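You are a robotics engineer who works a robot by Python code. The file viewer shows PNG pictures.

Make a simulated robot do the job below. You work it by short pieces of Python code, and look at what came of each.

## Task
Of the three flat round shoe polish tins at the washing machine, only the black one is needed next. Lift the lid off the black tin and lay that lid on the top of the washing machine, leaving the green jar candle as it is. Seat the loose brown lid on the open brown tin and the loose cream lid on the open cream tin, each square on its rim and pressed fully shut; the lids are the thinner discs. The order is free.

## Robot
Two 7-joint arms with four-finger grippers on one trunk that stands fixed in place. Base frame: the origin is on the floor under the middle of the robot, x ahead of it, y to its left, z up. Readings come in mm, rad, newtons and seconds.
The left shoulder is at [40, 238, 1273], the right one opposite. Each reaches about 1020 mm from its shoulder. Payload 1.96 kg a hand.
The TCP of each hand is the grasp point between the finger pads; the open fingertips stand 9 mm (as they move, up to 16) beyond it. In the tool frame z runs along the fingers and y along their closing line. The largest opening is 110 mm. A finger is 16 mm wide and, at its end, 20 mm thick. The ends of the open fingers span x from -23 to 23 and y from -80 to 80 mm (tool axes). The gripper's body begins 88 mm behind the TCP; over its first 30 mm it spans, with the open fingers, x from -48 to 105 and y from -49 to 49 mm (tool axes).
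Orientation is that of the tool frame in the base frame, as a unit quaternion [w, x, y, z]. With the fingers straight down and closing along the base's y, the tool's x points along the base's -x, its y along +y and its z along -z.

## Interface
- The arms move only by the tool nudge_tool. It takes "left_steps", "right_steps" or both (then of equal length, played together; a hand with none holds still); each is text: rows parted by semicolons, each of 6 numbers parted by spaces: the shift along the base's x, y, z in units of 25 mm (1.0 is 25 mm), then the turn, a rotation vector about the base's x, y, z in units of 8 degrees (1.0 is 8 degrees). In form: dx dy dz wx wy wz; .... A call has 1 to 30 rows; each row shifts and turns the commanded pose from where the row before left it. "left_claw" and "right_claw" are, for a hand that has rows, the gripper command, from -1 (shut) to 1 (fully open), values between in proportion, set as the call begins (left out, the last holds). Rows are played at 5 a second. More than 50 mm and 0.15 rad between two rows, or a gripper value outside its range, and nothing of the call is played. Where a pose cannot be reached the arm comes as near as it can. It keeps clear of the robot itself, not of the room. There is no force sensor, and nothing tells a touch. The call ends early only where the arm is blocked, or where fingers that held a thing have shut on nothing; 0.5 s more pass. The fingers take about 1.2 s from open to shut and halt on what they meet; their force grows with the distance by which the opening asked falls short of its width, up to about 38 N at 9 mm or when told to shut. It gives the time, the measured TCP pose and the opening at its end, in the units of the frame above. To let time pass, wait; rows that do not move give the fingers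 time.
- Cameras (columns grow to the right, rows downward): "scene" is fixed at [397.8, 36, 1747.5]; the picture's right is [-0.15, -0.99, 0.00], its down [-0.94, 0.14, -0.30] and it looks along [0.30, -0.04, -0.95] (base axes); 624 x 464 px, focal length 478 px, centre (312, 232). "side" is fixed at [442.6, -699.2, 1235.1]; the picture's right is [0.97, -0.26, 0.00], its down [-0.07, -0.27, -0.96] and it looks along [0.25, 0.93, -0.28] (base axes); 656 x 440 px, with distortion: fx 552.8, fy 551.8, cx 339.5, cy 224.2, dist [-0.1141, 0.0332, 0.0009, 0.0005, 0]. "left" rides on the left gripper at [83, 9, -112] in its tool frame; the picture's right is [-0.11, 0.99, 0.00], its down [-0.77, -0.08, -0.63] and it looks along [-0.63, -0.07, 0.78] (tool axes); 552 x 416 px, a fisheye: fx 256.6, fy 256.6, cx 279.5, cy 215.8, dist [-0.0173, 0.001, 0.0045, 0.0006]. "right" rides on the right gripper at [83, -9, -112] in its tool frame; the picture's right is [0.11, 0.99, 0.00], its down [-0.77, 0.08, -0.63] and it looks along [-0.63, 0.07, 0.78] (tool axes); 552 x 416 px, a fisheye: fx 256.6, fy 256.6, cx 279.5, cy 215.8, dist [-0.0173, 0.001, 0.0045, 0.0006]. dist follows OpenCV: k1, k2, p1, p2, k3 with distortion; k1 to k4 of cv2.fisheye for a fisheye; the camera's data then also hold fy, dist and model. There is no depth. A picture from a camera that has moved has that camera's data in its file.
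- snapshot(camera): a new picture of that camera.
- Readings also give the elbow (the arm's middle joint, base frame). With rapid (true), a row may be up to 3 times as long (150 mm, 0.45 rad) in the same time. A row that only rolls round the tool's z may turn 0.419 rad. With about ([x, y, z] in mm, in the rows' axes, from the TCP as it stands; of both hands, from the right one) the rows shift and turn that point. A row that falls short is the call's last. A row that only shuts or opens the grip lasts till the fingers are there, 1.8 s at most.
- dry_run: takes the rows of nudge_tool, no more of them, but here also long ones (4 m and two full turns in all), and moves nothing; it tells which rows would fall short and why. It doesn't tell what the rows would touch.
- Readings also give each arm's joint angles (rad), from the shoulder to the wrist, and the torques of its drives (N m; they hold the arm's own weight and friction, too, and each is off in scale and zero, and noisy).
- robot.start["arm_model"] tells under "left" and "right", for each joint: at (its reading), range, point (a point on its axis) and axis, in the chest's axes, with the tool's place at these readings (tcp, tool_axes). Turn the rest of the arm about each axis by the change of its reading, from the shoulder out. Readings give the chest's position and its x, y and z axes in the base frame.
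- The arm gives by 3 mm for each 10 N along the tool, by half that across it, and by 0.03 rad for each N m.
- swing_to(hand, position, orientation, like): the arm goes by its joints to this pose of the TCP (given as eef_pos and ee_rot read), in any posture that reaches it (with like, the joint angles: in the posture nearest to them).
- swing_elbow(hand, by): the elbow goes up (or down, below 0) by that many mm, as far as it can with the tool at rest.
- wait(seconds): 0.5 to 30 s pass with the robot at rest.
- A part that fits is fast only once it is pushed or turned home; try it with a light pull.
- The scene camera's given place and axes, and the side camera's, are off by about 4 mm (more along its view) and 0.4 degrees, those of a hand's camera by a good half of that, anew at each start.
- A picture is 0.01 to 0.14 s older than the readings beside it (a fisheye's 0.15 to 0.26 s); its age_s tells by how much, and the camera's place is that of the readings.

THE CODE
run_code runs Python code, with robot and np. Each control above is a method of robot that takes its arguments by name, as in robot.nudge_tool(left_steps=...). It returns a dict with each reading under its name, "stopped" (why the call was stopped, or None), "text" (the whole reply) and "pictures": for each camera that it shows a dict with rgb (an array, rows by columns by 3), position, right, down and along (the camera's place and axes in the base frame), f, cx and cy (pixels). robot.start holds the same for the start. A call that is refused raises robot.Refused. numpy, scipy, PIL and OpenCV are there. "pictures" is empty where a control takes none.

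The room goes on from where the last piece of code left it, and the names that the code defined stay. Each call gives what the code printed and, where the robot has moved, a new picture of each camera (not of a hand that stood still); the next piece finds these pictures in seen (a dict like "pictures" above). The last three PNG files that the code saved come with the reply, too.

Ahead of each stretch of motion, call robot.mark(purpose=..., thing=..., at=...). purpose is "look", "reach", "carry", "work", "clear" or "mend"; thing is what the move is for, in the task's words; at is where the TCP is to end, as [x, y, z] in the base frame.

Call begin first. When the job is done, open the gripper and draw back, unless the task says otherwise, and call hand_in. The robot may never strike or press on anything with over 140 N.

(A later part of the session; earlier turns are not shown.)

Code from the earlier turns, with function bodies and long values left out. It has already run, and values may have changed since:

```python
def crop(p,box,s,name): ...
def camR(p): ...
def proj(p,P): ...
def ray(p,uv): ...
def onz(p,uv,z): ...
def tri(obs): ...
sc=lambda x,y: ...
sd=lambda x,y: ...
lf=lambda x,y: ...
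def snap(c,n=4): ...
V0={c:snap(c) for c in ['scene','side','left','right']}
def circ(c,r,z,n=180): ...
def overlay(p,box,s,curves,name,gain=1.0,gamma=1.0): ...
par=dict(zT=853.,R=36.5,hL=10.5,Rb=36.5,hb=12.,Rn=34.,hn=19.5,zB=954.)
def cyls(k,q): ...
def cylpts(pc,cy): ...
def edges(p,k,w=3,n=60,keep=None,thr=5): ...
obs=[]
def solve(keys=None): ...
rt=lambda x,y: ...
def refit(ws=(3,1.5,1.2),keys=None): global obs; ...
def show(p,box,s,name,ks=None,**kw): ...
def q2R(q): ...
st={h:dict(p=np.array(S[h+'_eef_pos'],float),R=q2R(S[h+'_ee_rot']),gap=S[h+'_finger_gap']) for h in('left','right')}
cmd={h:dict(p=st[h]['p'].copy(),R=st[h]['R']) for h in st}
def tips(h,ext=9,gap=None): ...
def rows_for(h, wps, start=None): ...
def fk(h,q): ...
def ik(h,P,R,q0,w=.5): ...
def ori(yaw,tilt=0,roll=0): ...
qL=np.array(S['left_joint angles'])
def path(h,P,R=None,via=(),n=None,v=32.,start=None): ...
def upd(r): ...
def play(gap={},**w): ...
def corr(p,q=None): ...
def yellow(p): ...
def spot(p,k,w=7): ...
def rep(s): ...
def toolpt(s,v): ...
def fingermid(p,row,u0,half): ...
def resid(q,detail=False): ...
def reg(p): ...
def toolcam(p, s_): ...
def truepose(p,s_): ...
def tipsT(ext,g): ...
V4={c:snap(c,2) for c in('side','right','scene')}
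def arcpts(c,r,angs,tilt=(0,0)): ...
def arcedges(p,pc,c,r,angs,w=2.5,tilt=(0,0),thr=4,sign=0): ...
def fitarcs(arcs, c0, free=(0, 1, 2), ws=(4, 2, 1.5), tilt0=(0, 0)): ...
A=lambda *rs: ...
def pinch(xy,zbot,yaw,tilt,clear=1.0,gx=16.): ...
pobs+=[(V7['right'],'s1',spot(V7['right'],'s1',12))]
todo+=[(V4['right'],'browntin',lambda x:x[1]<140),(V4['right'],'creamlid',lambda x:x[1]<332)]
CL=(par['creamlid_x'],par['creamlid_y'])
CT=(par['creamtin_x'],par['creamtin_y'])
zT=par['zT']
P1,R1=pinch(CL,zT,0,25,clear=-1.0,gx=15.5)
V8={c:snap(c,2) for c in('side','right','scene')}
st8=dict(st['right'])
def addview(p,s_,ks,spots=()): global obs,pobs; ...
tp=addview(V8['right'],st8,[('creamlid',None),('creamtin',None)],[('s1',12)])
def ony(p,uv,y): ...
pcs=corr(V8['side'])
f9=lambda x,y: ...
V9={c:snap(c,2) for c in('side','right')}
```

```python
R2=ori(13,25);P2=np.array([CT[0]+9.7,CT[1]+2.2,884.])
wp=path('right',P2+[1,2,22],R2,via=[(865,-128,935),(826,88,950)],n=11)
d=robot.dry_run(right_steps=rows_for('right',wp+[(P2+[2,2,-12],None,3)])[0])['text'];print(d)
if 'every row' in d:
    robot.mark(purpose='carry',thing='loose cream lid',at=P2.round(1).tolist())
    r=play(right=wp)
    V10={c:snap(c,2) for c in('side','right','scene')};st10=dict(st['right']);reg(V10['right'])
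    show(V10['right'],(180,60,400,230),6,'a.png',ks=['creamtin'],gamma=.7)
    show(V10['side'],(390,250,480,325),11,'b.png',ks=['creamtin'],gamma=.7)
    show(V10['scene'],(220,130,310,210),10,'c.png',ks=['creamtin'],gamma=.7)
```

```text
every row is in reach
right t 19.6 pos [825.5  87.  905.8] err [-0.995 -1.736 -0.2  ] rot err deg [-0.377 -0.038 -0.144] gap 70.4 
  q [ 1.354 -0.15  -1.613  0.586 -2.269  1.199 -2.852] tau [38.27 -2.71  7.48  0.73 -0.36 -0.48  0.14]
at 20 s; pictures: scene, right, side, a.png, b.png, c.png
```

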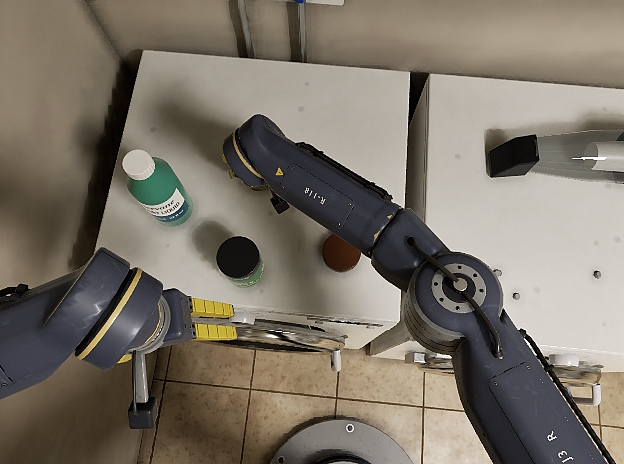

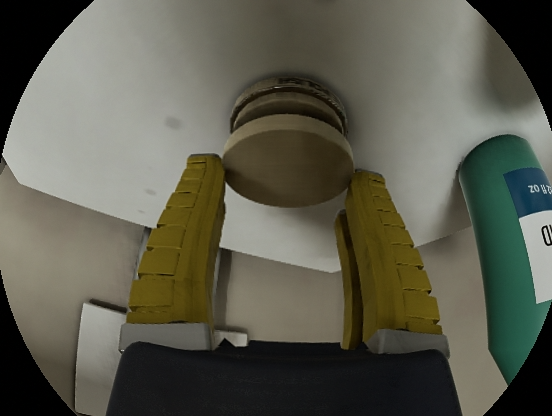

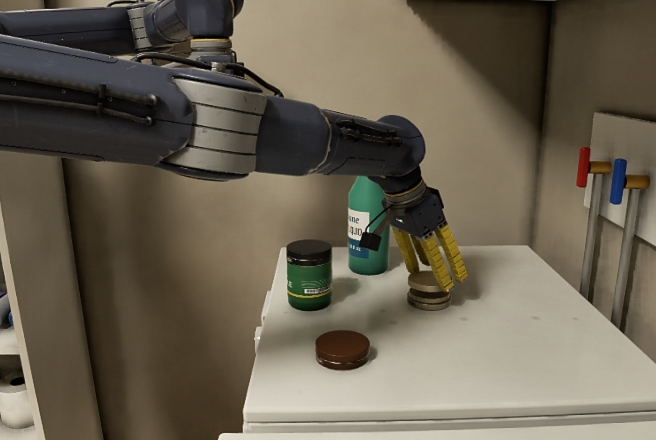

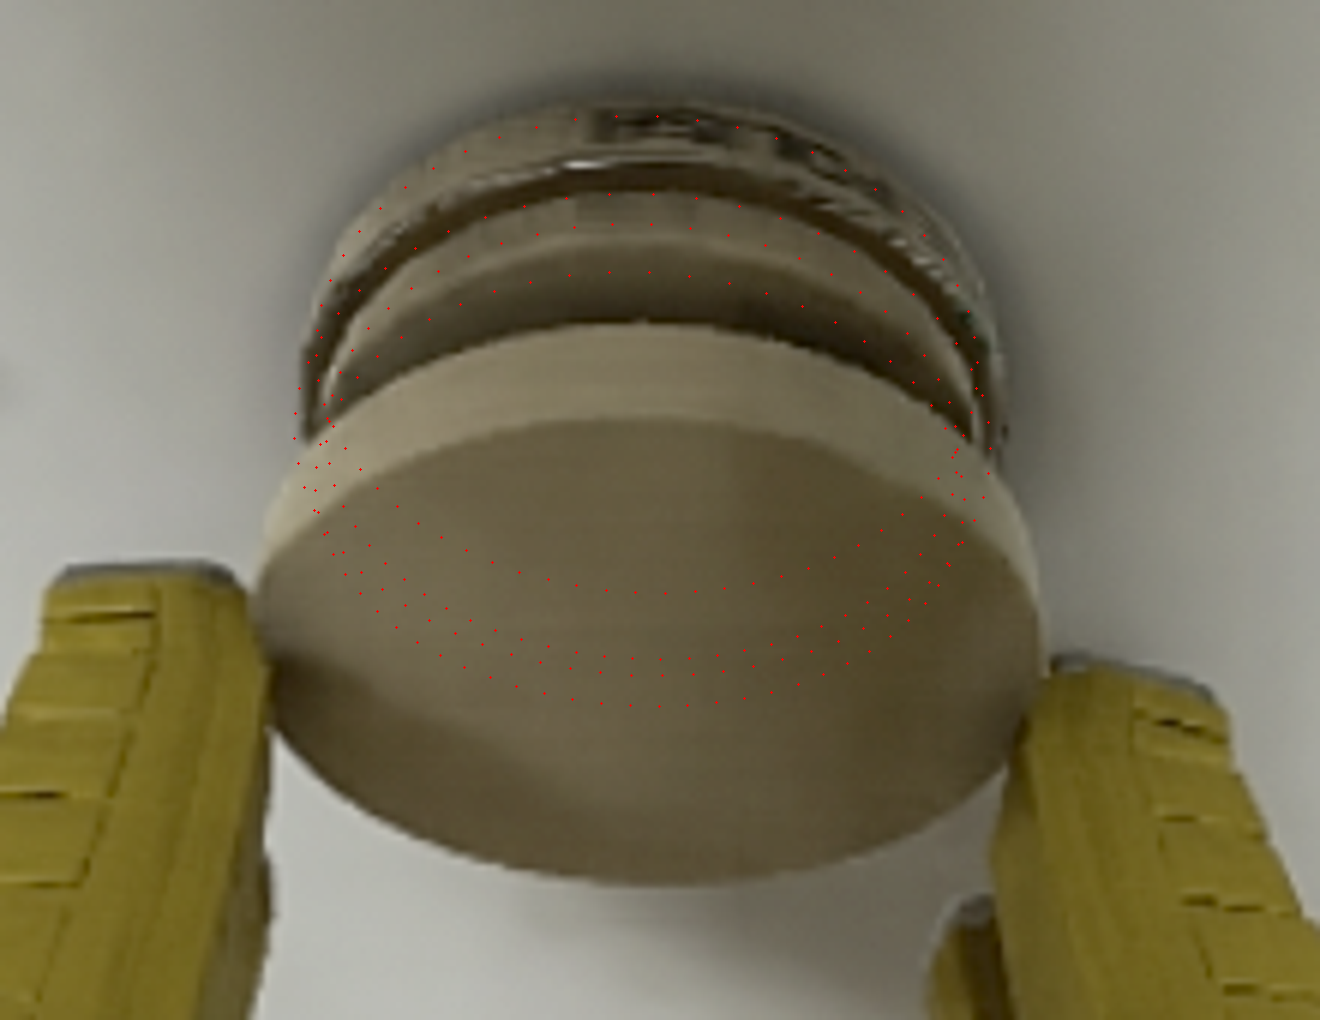

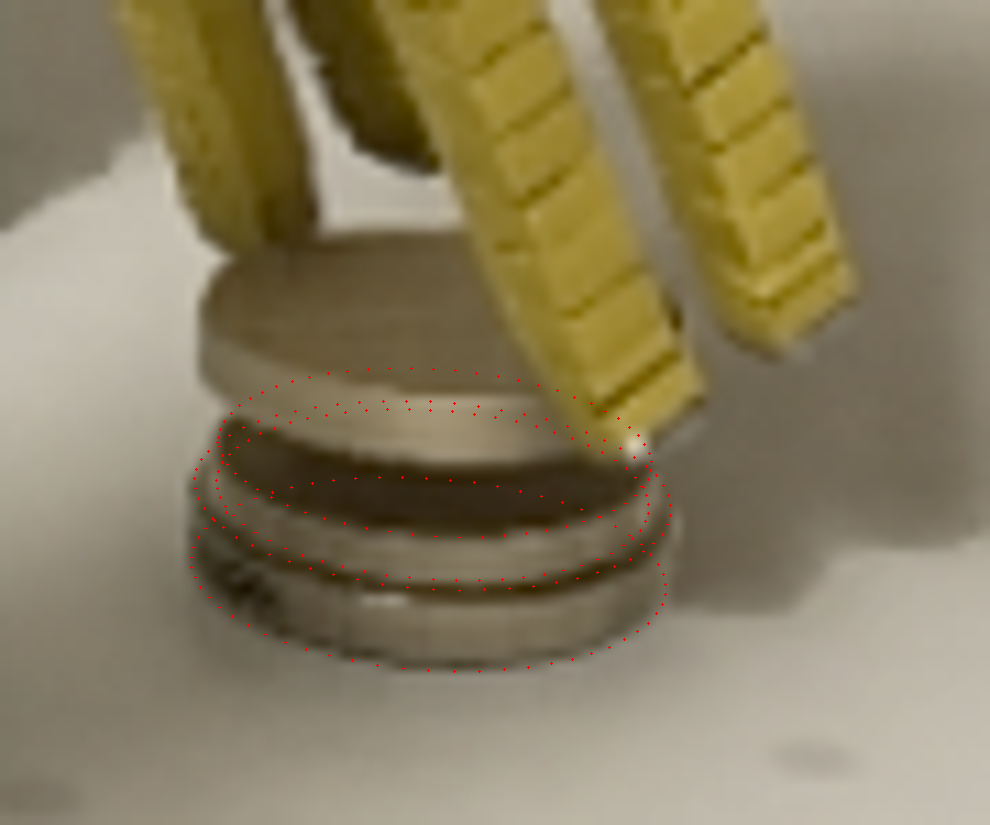

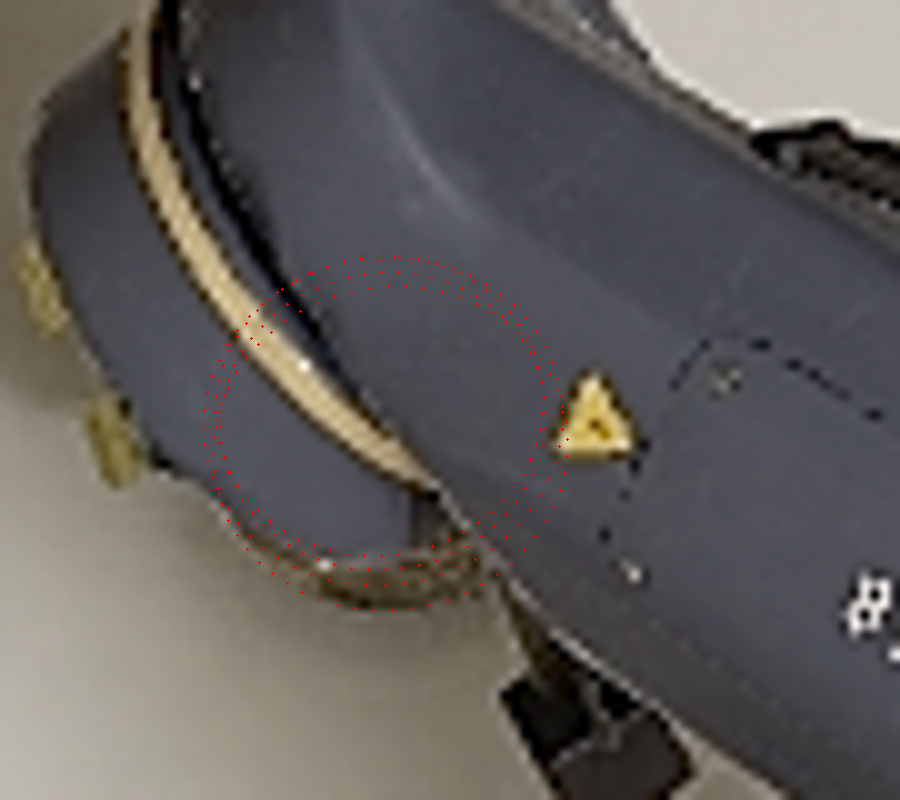

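```python
p=V10['right'];pc=corr(p)
lid,E1=fitarcs([(p,pc,36.4,0,A((-45,70)),1),(p,pc,36.5,-10.3,A((145,240)),-1),(p,pc,36.1,0,A((140,245)),1)],[CT[0],CT[1],893.],ws=(5,3,1.5))
lidt,_=fitarcs([(p,pc,36.4,0,A((-45,70)),1),(p,pc,36.5,-10.3,A((145,240)),-1),(p,pc,36.1,0,A((130,255)),1)],lid[:3],free=(0,1,2,3,4),ws=(2,1.5))
# tin: neck foot (dark shoulder against light neck) and outer outline
tin,E2=fitarcs([(p,pc,33.,12,A((125,260)),-1),(p,pc,36.2,12,A((105,121),(262,278)),1)],[CT[0]-2,CT[1]+.5,zT-2],free=(0,1,2),ws=(3,2,1.5))
tin2,_=fitarcs([(p,pc,33.,12,A((125,260)),-1)],[CT[0]-3,CT[1]+.5,zT],free=(0,1),ws=(3,2,1.5))
ps=V10['side'];pcs=corr(ps)
lid_s,E3=fitarcs([(ps,pcs,36.5,0,A((55,85),(125,160)),1),(ps,pcs,36.5,-10.3,A((190,270)),-1)],lid[:3],free=(0,2),ws=(2,1.5))
tin_s,E4=fitarcs([(ps,pcs,36.1,0,A((165,320)),1),(ps,pcs,32.7,20,A((185,300)),1)],[*CT,zT],free=(0,2),ws=(1.5,1.5))
overlay(p,(210,65,365,215),7,[proj(pc,np.vstack([circ(lid,36.4,lid[2],90),circ(lid,36.5,lid[2]-10.3,90)])),np.vstack([e[:,3:5] for e in E1+E2]),proj(pc,np.vstack([circ(tin,36.2,tin[2]+12,90),circ(tin,36.2,tin[2],90),circ(tin,33,tin[2]+20,90)]))],'a.png',gamma=.6)
overlay(ps,(390,250,480,325),11,[proj(pcs,np.vstack([circ(lid_s,36.5,lid_s[2],60),circ(lid_s,36.5,lid_s[2]-10.3,60)])),np.vstack([e[:,3:5] for e in E3+E4])],'b.png',gamma=.7)
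print(CT,spot(p,'s1',12),proj(pc,[par['s1_x'],par['s1_y'],zT]))
```

```text
fit [814.227  85.532 892.191] tilt deg [0. 0.] n 80 mad 0.19
fit [813.783  85.327 892.535] tilt deg [-0.546  0.169] n 85 mad 0.15
fit [811.668  84.148 851.236] tilt deg [0. 0.] n 43 mad 0.1
fit [812.929  84.577 849.264] tilt deg [0. 0.] n 34 mad 0.19
fit [816.99   85.532 891.99 ] tilt deg [0. 0.] n 38 mad 0.23
fit [815.715  84.536 849.233] tilt deg [0. 0.] n 68 mad 0.14
(815.794752280821, 84.53646066229784) [172.559 122.772] [[172.386 125.858]]
at 20 s; pictures: a.png, b.png
```

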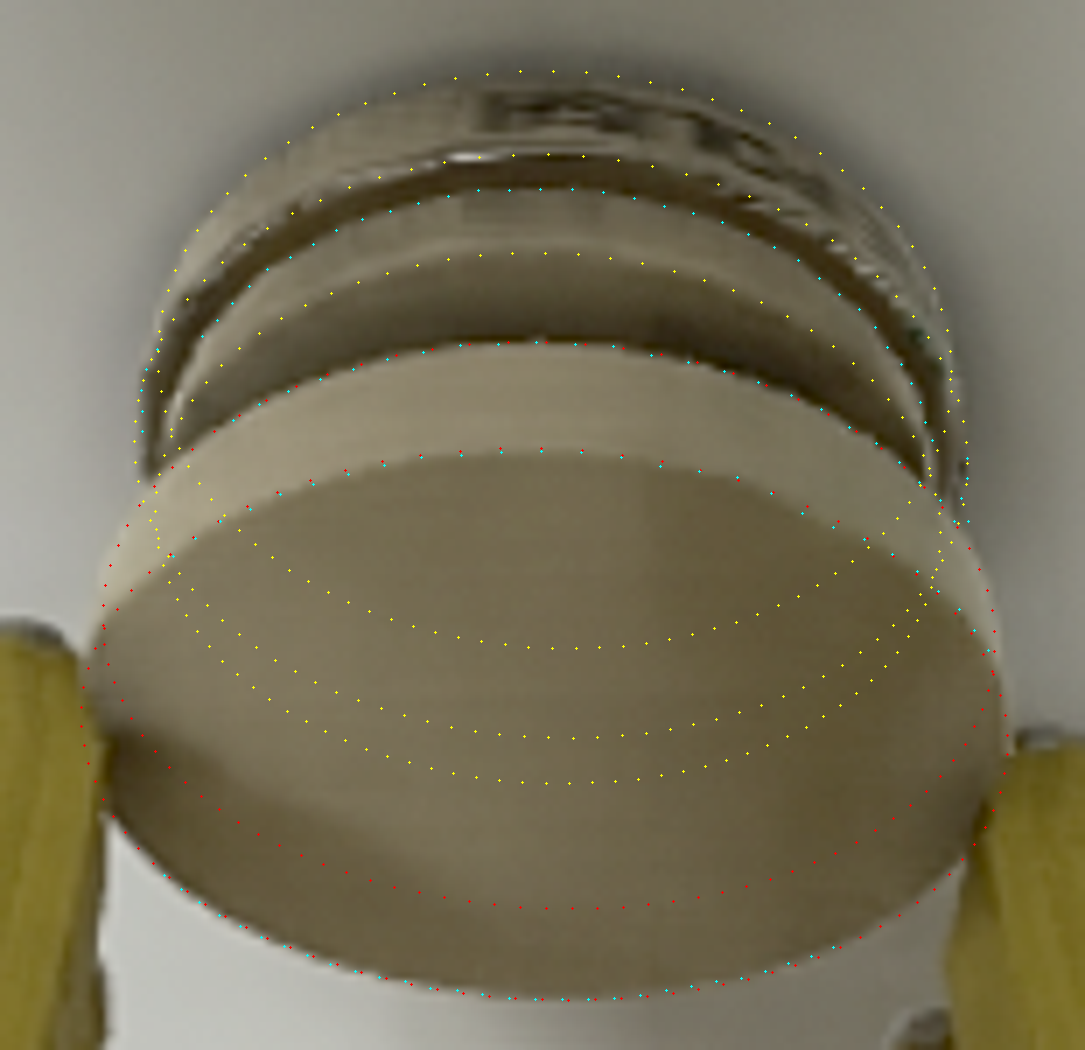

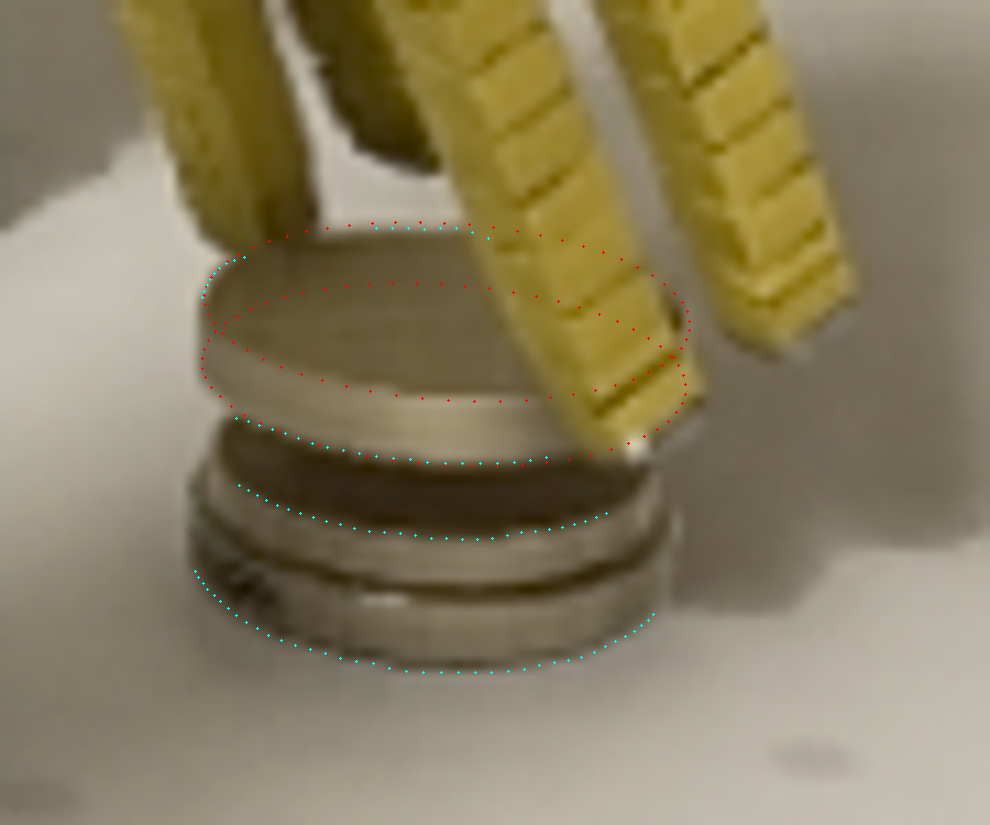

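```python
robot.mark(purpose='work',thing='cream lid on the cream tin',at=[824.3,86,885])
r=play(right=[([824.9,87.7,898],None,1),([824.9,87.7,891],None,1),([824.9,87.7,884.5],None,2),([826.2,88.0,877],None,3),(None,None,1)])
V11={c:snap(c,2) for c in('side','right')};st11=dict(st['right'])
overlay(V11['right'],(210,65,365,215),7,[proj(pc,np.vstack([circ(lid,36.4,lid[2],90),circ(lid,36.5,lid[2]-10.3,90)]))],'a.png',gamma=.6)
overlay(V11['side'],(390,250,480,325),11,[proj(pcs,np.vstack([circ(CT,36.5,871.3,60),circ(CT,36.1,zT,60)]))],'b.png',gamma=.7)
```

```text
right t 21.3 pos [823.7  85.8 884.1] err [-2.5 -2.2  7.1] rot err deg [-0.069  0.222 -0.064] gap 70.4 
  q [ 1.323 -0.173 -1.607  0.524 -2.253  1.161 -2.878] tau [25.53 -4.98  4.38  1.06  0.27 -0.16  0.07]
at 21 s; pictures: scene, right, side, a.png, b.png
```

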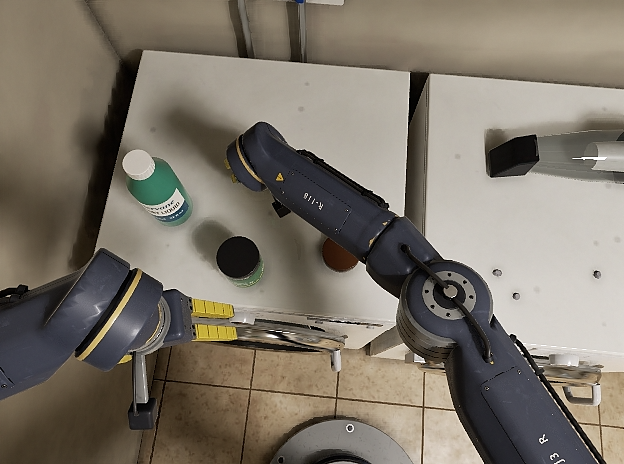

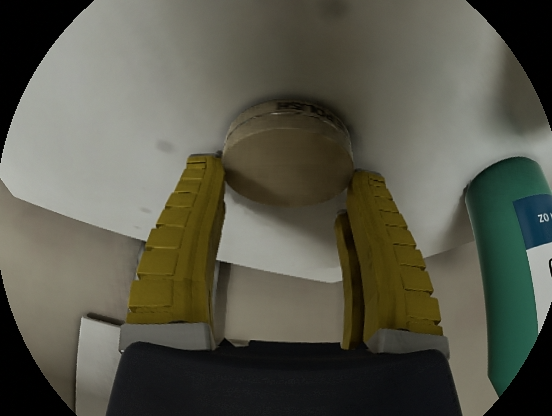

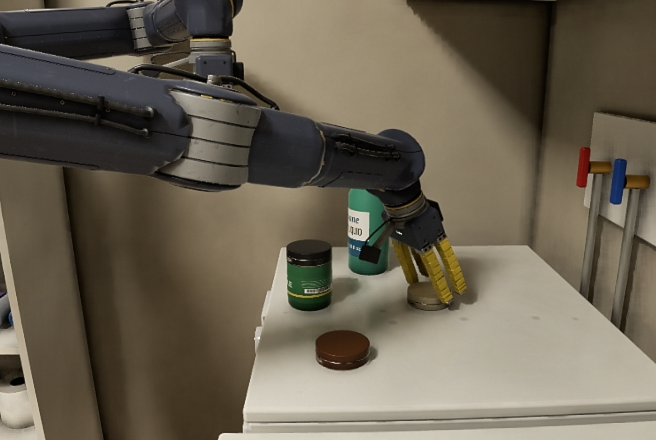

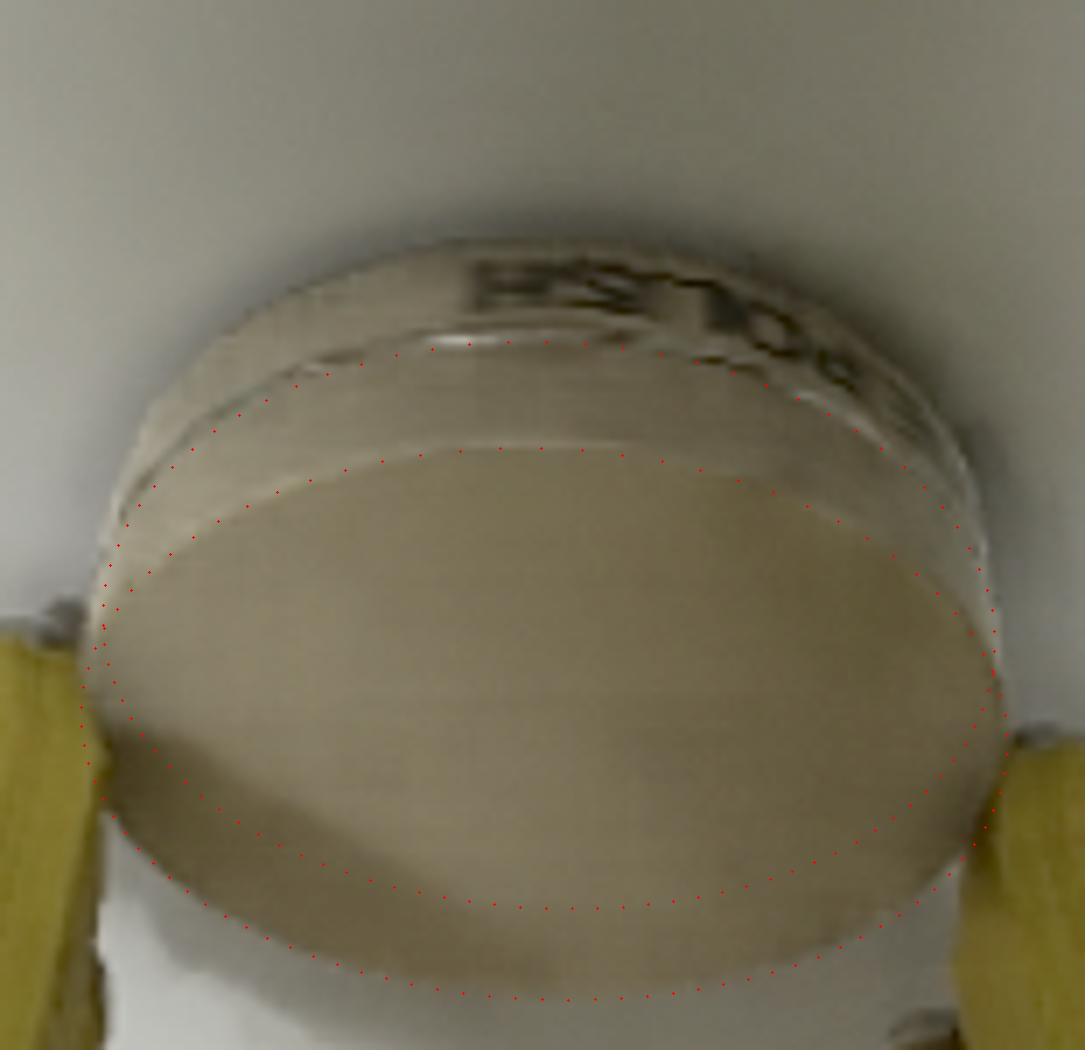

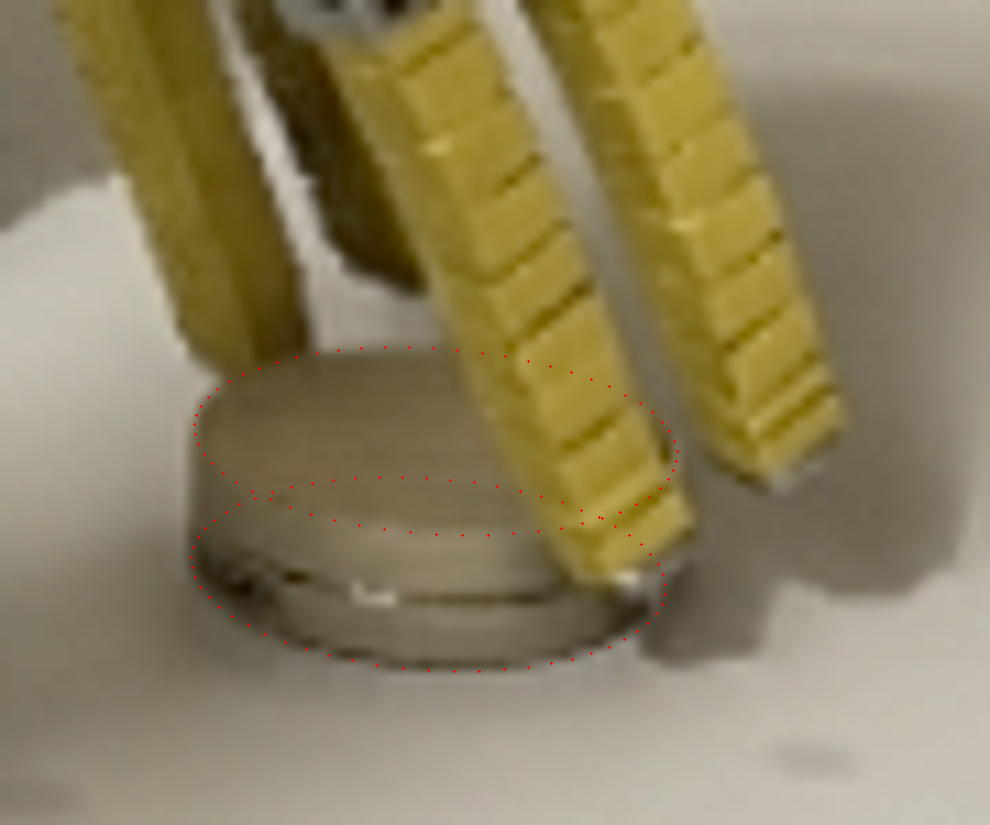

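```python
robot.mark(purpose='work',thing='cream lid on the cream tin (light pull check)',at=[824.3,86,890])
r=play(right=path('right',[825.2,87.7,890.5],n=3))
V12={c:snap(c,2) for c in('side','right')}
overlay(V12['right'],(210,65,365,215),7,[proj(pc,np.vstack([circ(lid,36.4,lid[2],90),circ(lid,36.5,lid[2]-10.3,90)]))],'a.png',gamma=.6)
overlay(V12['side'],(390,250,480,325),11,[proj(pcs,np.vstack([circ(CT,36.5,871.3,60),circ(CT,36.1,zT,60)]))],'b.png',gamma=.7)
```

```text
right t 22.3 pos [824.   85.8 893.8] err [-1.2 -1.9  3.3] rot err deg [ 0.117  0.018 -0.268] gap 62.2 
  q [ 1.337 -0.15  -1.616  0.578 -2.26   1.176 -2.85 ] tau [32.27 -3.69  5.72  1.09 -0.21 -0.01 -0.2 ]
at 22 s; pictures: scene, right, side, a.png, b.png
```

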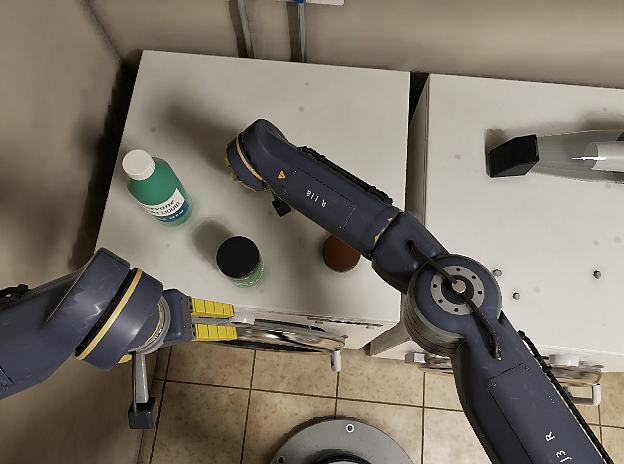

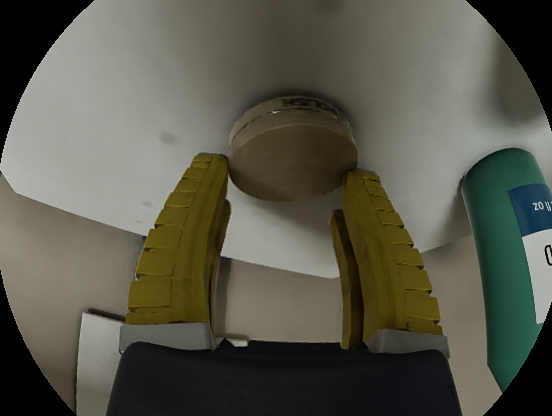

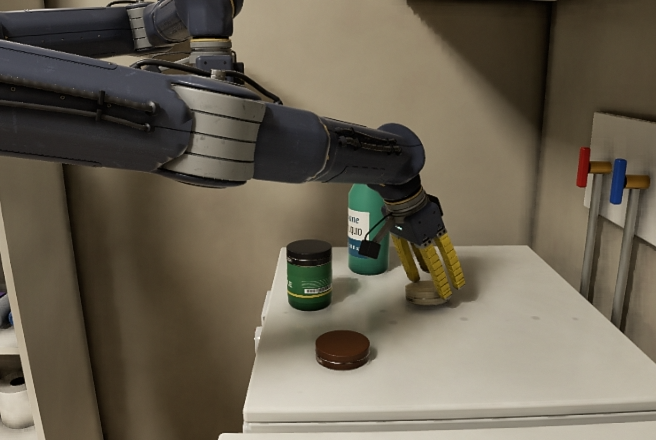

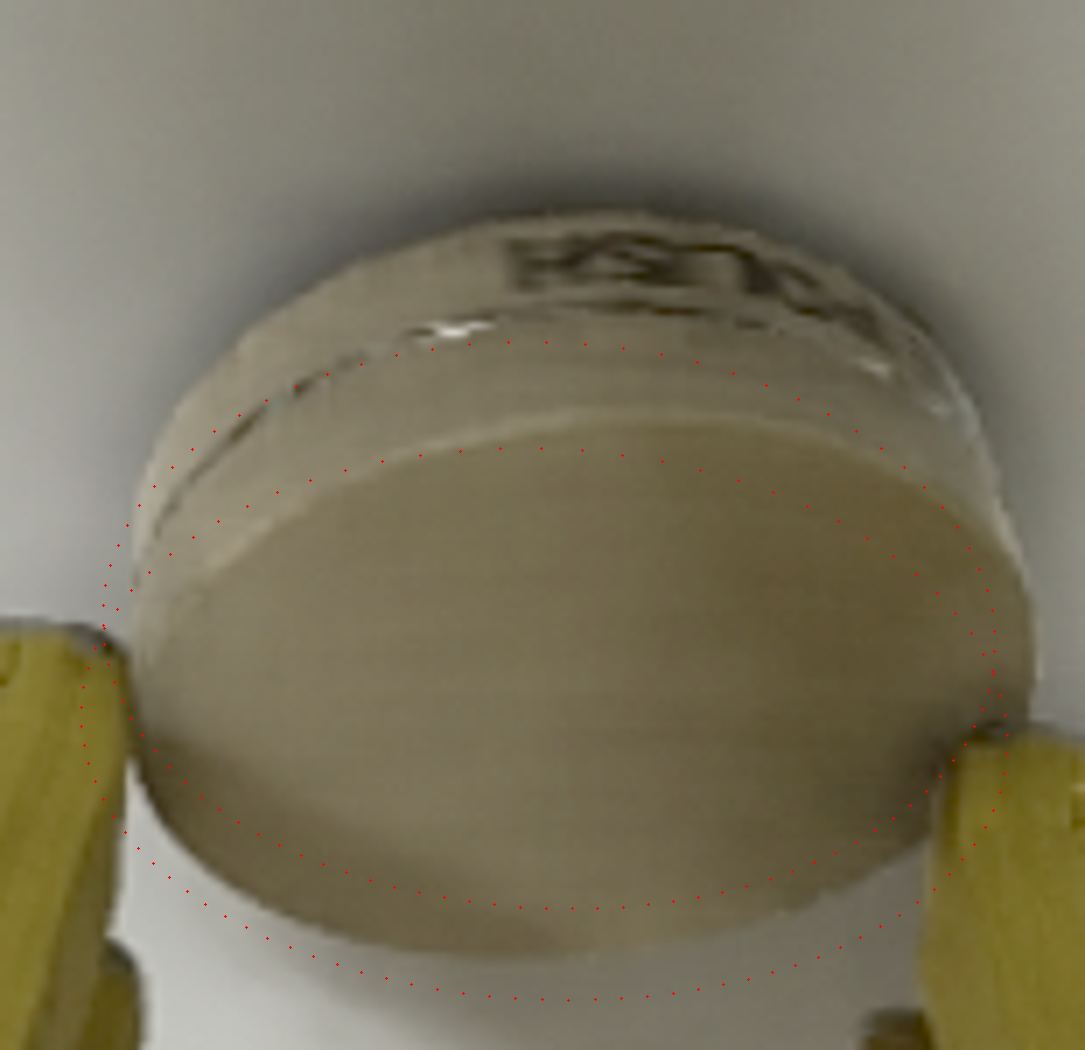

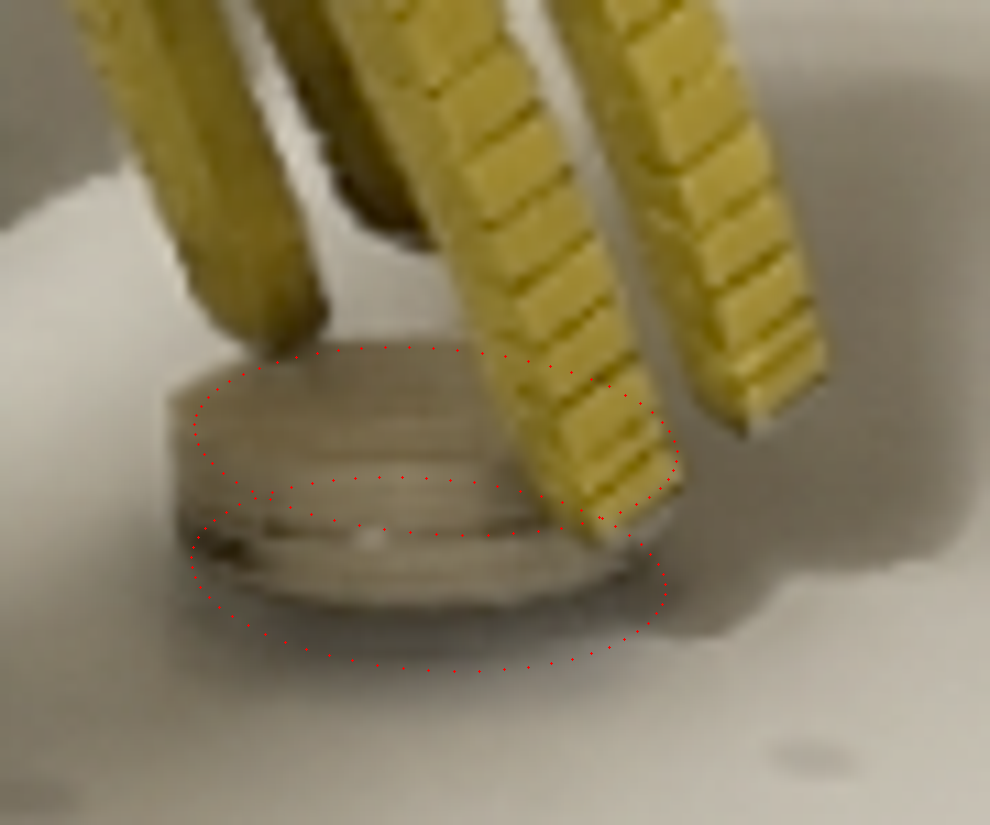

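```python
robot.mark(purpose='clear',thing='shut cream tin',at=[812,84,935])
r=play(right=[([825.2,87.7,894],None,3),(None,None,1)]+path('right',[812,84,935],n=3,start=dict(p=np.array([825.2,87.7,894]),R=cmd['right']['R'])),gap={'right':100})
V13={c:snap(c,2) for c in('side','right')};st13=dict(st['right'])
overlay(V13['right'],(210,45,365,195),7,[],'a.png',gamma=.6)
overlay(V13['side'],(390,250,480,325),11,[proj(pcs,np.vstack([circ(CT,36.5,871.3,60),circ(CT,36.1,zT,60)]))],'b.png',gamma=.7)
```

```text
right t 24.2 pos [810.9  81.1 935.1] err [-1.1 -2.9  0.1] rot err deg [-0.291  0.197 -0.113] gap 100.9 
  q [ 1.395 -0.065 -1.611  0.791 -2.327  1.286 -2.77 ] tau [36.86 -3.33  8.72  0.87 -0.27 -0.58  0.07]
at 24 s; pictures: scene, right, side, a.png, b.png
```

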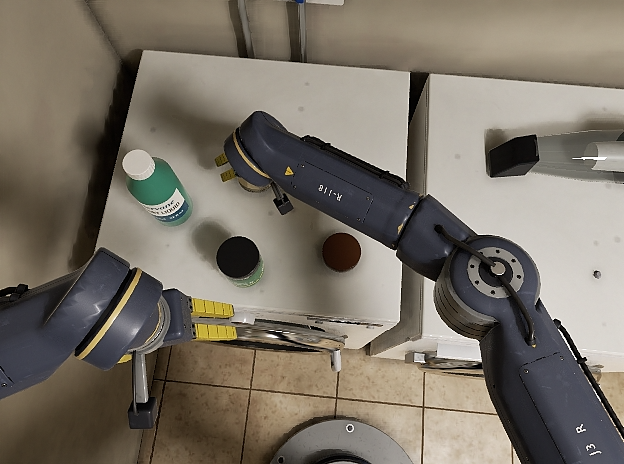

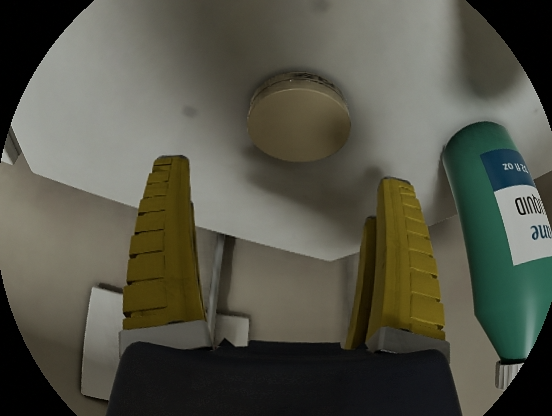

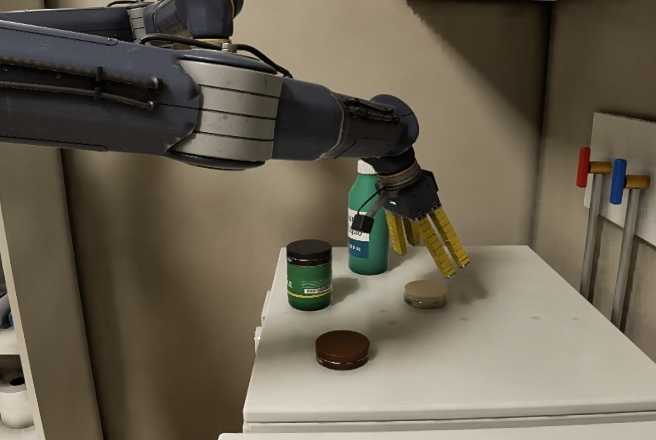

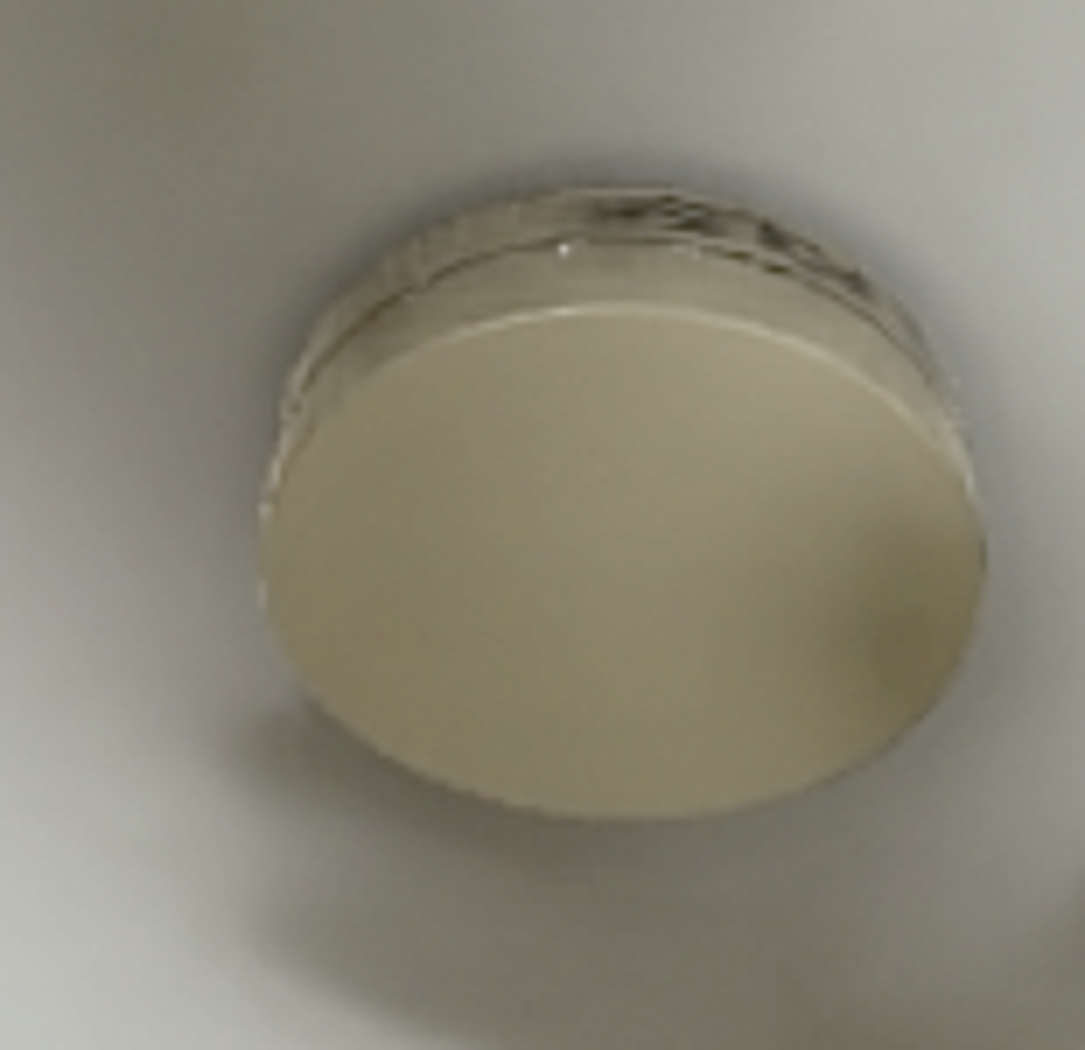

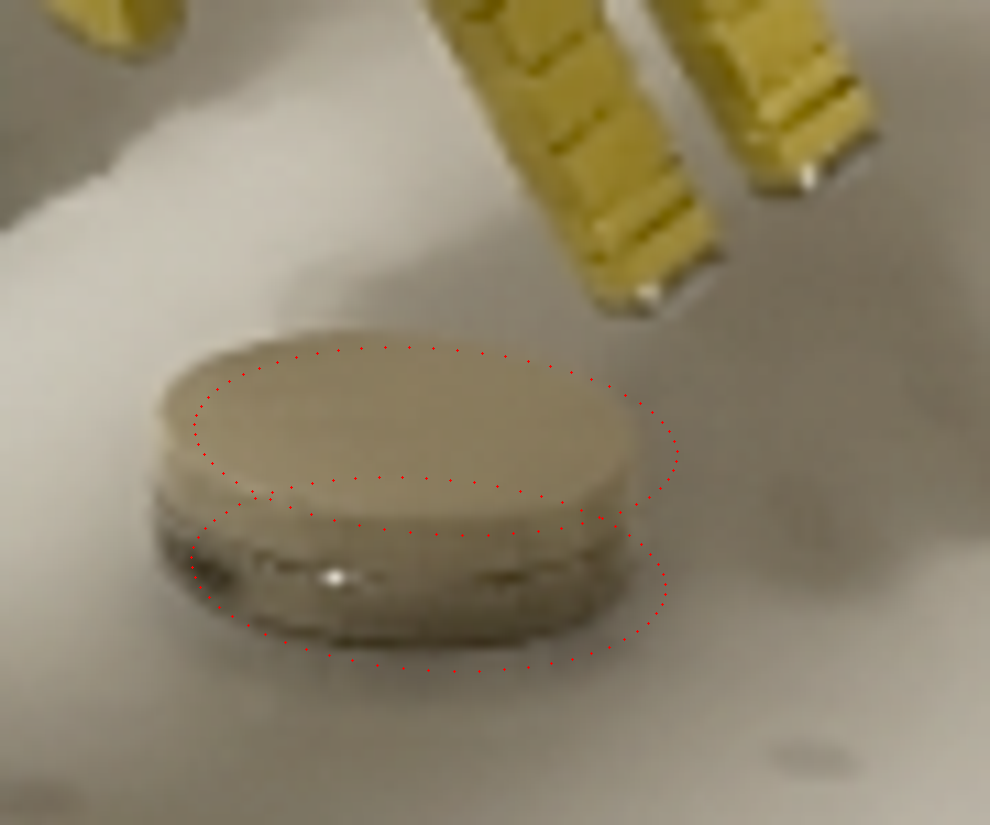

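```python
B=np.array([par['black_x'],par['black_y']]);zB=par['zB'];print(B,zB)
cv=lambda pc_:[proj(pc_,np.vstack([circ(B,36.4,z,90) for z in(zB,zB-10.3,zB-22,zT)]))]
overlay(V4['right'],(450,60,552,260),5,cv(corr(V4['right'])),'a.png',gamma=.55)
overlay(V0['side'],(275,230,345,320),11,cv(corr(V0['side'])),'b.png',gamma=.55)
for yaw in(-20,-30,-45):
    for P in([*B,957],[655,285,867]):
        q,e=ik('left',np.array(P),ori(yaw),qL);print('L',yaw,q,round(e,1),fk('left',q)[2][3].round())
for az in(45,60,70):
    q0=st['right']['q'].copy();q0[6]+=3;q0[5]=.6
    for back in(0,90):
        R=ori(az,90,180);P=np.array([*B,918])-R.apply([0,0,back]);q,e=ik('right',P,R,q0);print('R',az,back,q,round(e,1),fk('right',q)[2][[3,5]].round().tolist())
print('wall',[onz(corr(V0['left']),u,0).round() for u in[(345,95),(360,55),(378,10)]],[onz(corr(V0['scene']),u,0).round() for u in[(143,460),(160,380)]])
```

```text
[621.916 133.348] 949.513991812572
L -20 [ 1.49   0.504 -1.679  1.606 -2.171  1.713 -2.902] 0.0 [ 442.  423. 1237.]
L -20 [ 1.727  0.529 -2.393  1.448 -1.572  1.003 -2.982] 6.3 [ 432.  442. 1310.]
L -30 [ 1.643  0.472 -1.922  1.606 -1.945  1.485 -2.982] 0.0 [ 448.  412. 1291.]
L -30 [ 1.788  0.488 -2.512  1.53  -1.571  0.864 -2.982] 26.5 [ 436.  429. 1333.]
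L -45 [ 1.928  0.309 -2.407  1.699 -1.571  0.967 -2.982] 25.6 [ 450.  352. 1400.]
L -45 [ 1.809  0.488 -2.546  1.631 -1.743  0.789 -2.982] 54.0 [ 435.  429. 1340.]
R 45 0 [ 0.335  0.093 -0.734  1.639 -2.842  0.292 -0.145] 0.0 [[209.0, -257.0, 863.0], [461.0, -28.0, 918.0]]
R 45 90 [ 0.187  0.228 -0.694  1.875 -2.842  0.338 -0.159] 0.0 [[146.0, -318.0, 850.0], [397.0, -91.0, 918.0]]
R 60 0 [ 0.671  0.324 -1.172  1.546 -2.477 -0.007  0.073] 0.0 [[317.0, -350.0, 945.0], [508.0, -64.0, 918.0]]
R 60 90 [ 0.582  0.51  -1.138  1.747 -2.475 -0.01   0.073] 0.0 [[272.0, -428.0, 946.0], [463.0, -142.0, 918.0]]
R 70 0 [ 0.947  0.37  -1.554  1.447 -2.324 -0.318  0.339] 0.0 [[385.0, -368.0, 1025.0], [544.0, -81.0, 918.0]]
R 70 90 [ 0.927  0.564 -1.571  1.613 -2.323 -0.363  0.346] 0.0 [[353.0, -447.0, 1038.0], [513.0, -165.0, 918.0]]
wall [array([664., 516.,   0.]), array([459., 583.,   0.]), array([221., 668.,   0.])] [array([243., 630.,   0.]), array([489., 560.,   0.])]
at 24 s; pictures: a.png, b.png
```

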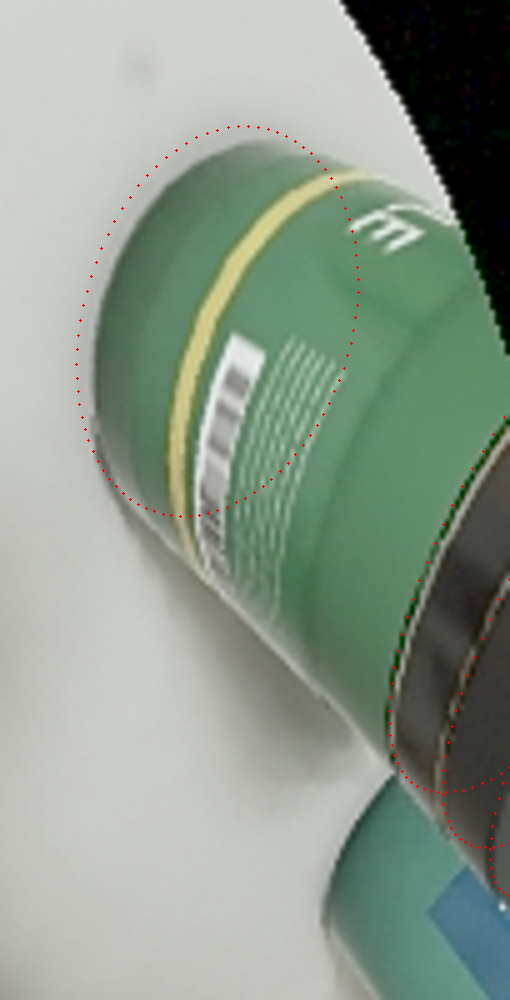

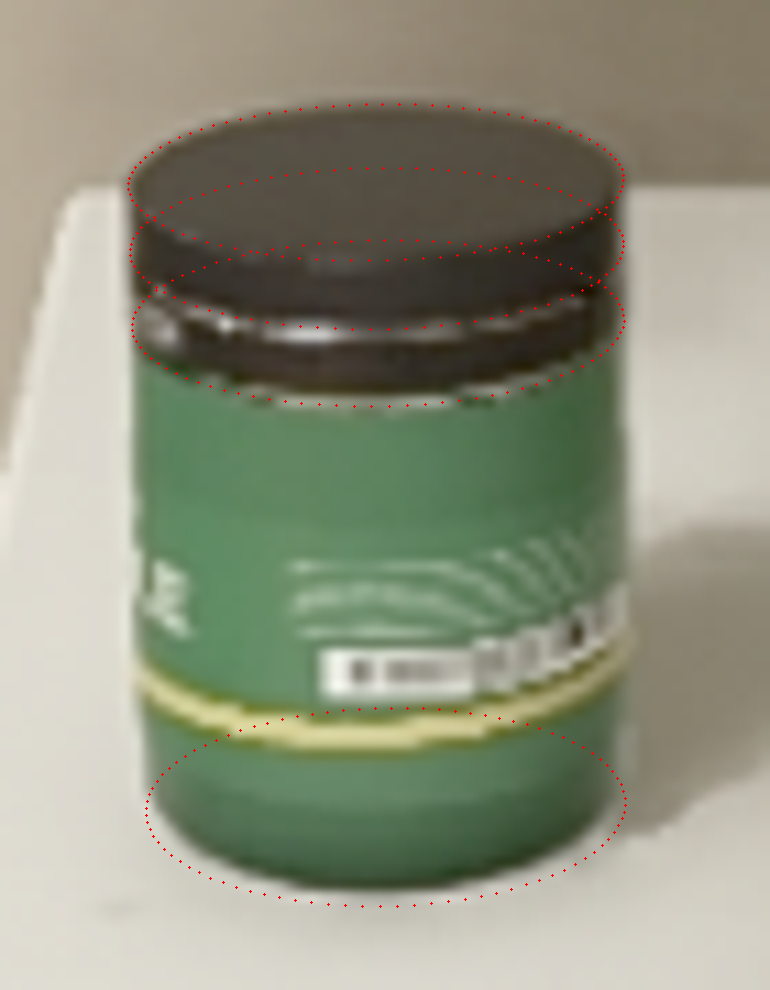

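```python
wr=path('right',[640,-150,1020],via=[(770,20,1010)],n=11)
wl=path('left',[*B,990],ori(-10),via=[(610,140,1080)],n=11)
d=robot.dry_run(right_steps=rows_for('right',wr)[0],left_steps=rows_for('left',wl)[0])['text'];print(d)
if 'every row' in d:
    robot.mark(purpose='reach',thing='lid of the black tin',at=[622,133.3,954])
    r=play(right=wr,left=wl,gap={'left':90})
    V14={c:snap(c,2) for c in('side','right','left','scene')};st14={h:dict(st[h]) for h in st};reg(V14['left'])
    show(V14['left'],(150,80,430,260),4,'a.png',ks=['black'],gamma=.6)
    overlay(V14['side'],(270,195,350,285),10,[proj(pcs,toolpt(st['left'],tipsT(11,94))),cylpts(pcs,cyls('black',par)[0])[::3]],'b.png',gamma=.6)
```

```text
every row is in reach
right t 26.8 pos [ 637.4 -151.  1020.1] err [-2.6 -1.   0.1] rot err deg [-0.192  0.096  0.02 ] gap 100.9 
  q [ 1.55   0.67  -1.665  1.922 -2.452  1.504 -2.471] tau [29.49 -0.88 12.18  0.63 -0.4  -0.52 -0.1 ]
left t 26.8 pos [622.1 134.4 990.7] err [0.184 1.052 0.7  ] rot err deg [ 0.01   0.114 -0.212] gap 90.5 
  q [ 1.529  0.511 -1.651  1.621 -2.161  1.777 -2.756] tau [30.77  1.08 11.05 -0.43 -0.05  0.05  0.21]
at 27 s; pictures: scene, right, left, side, a.png, b.png
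```

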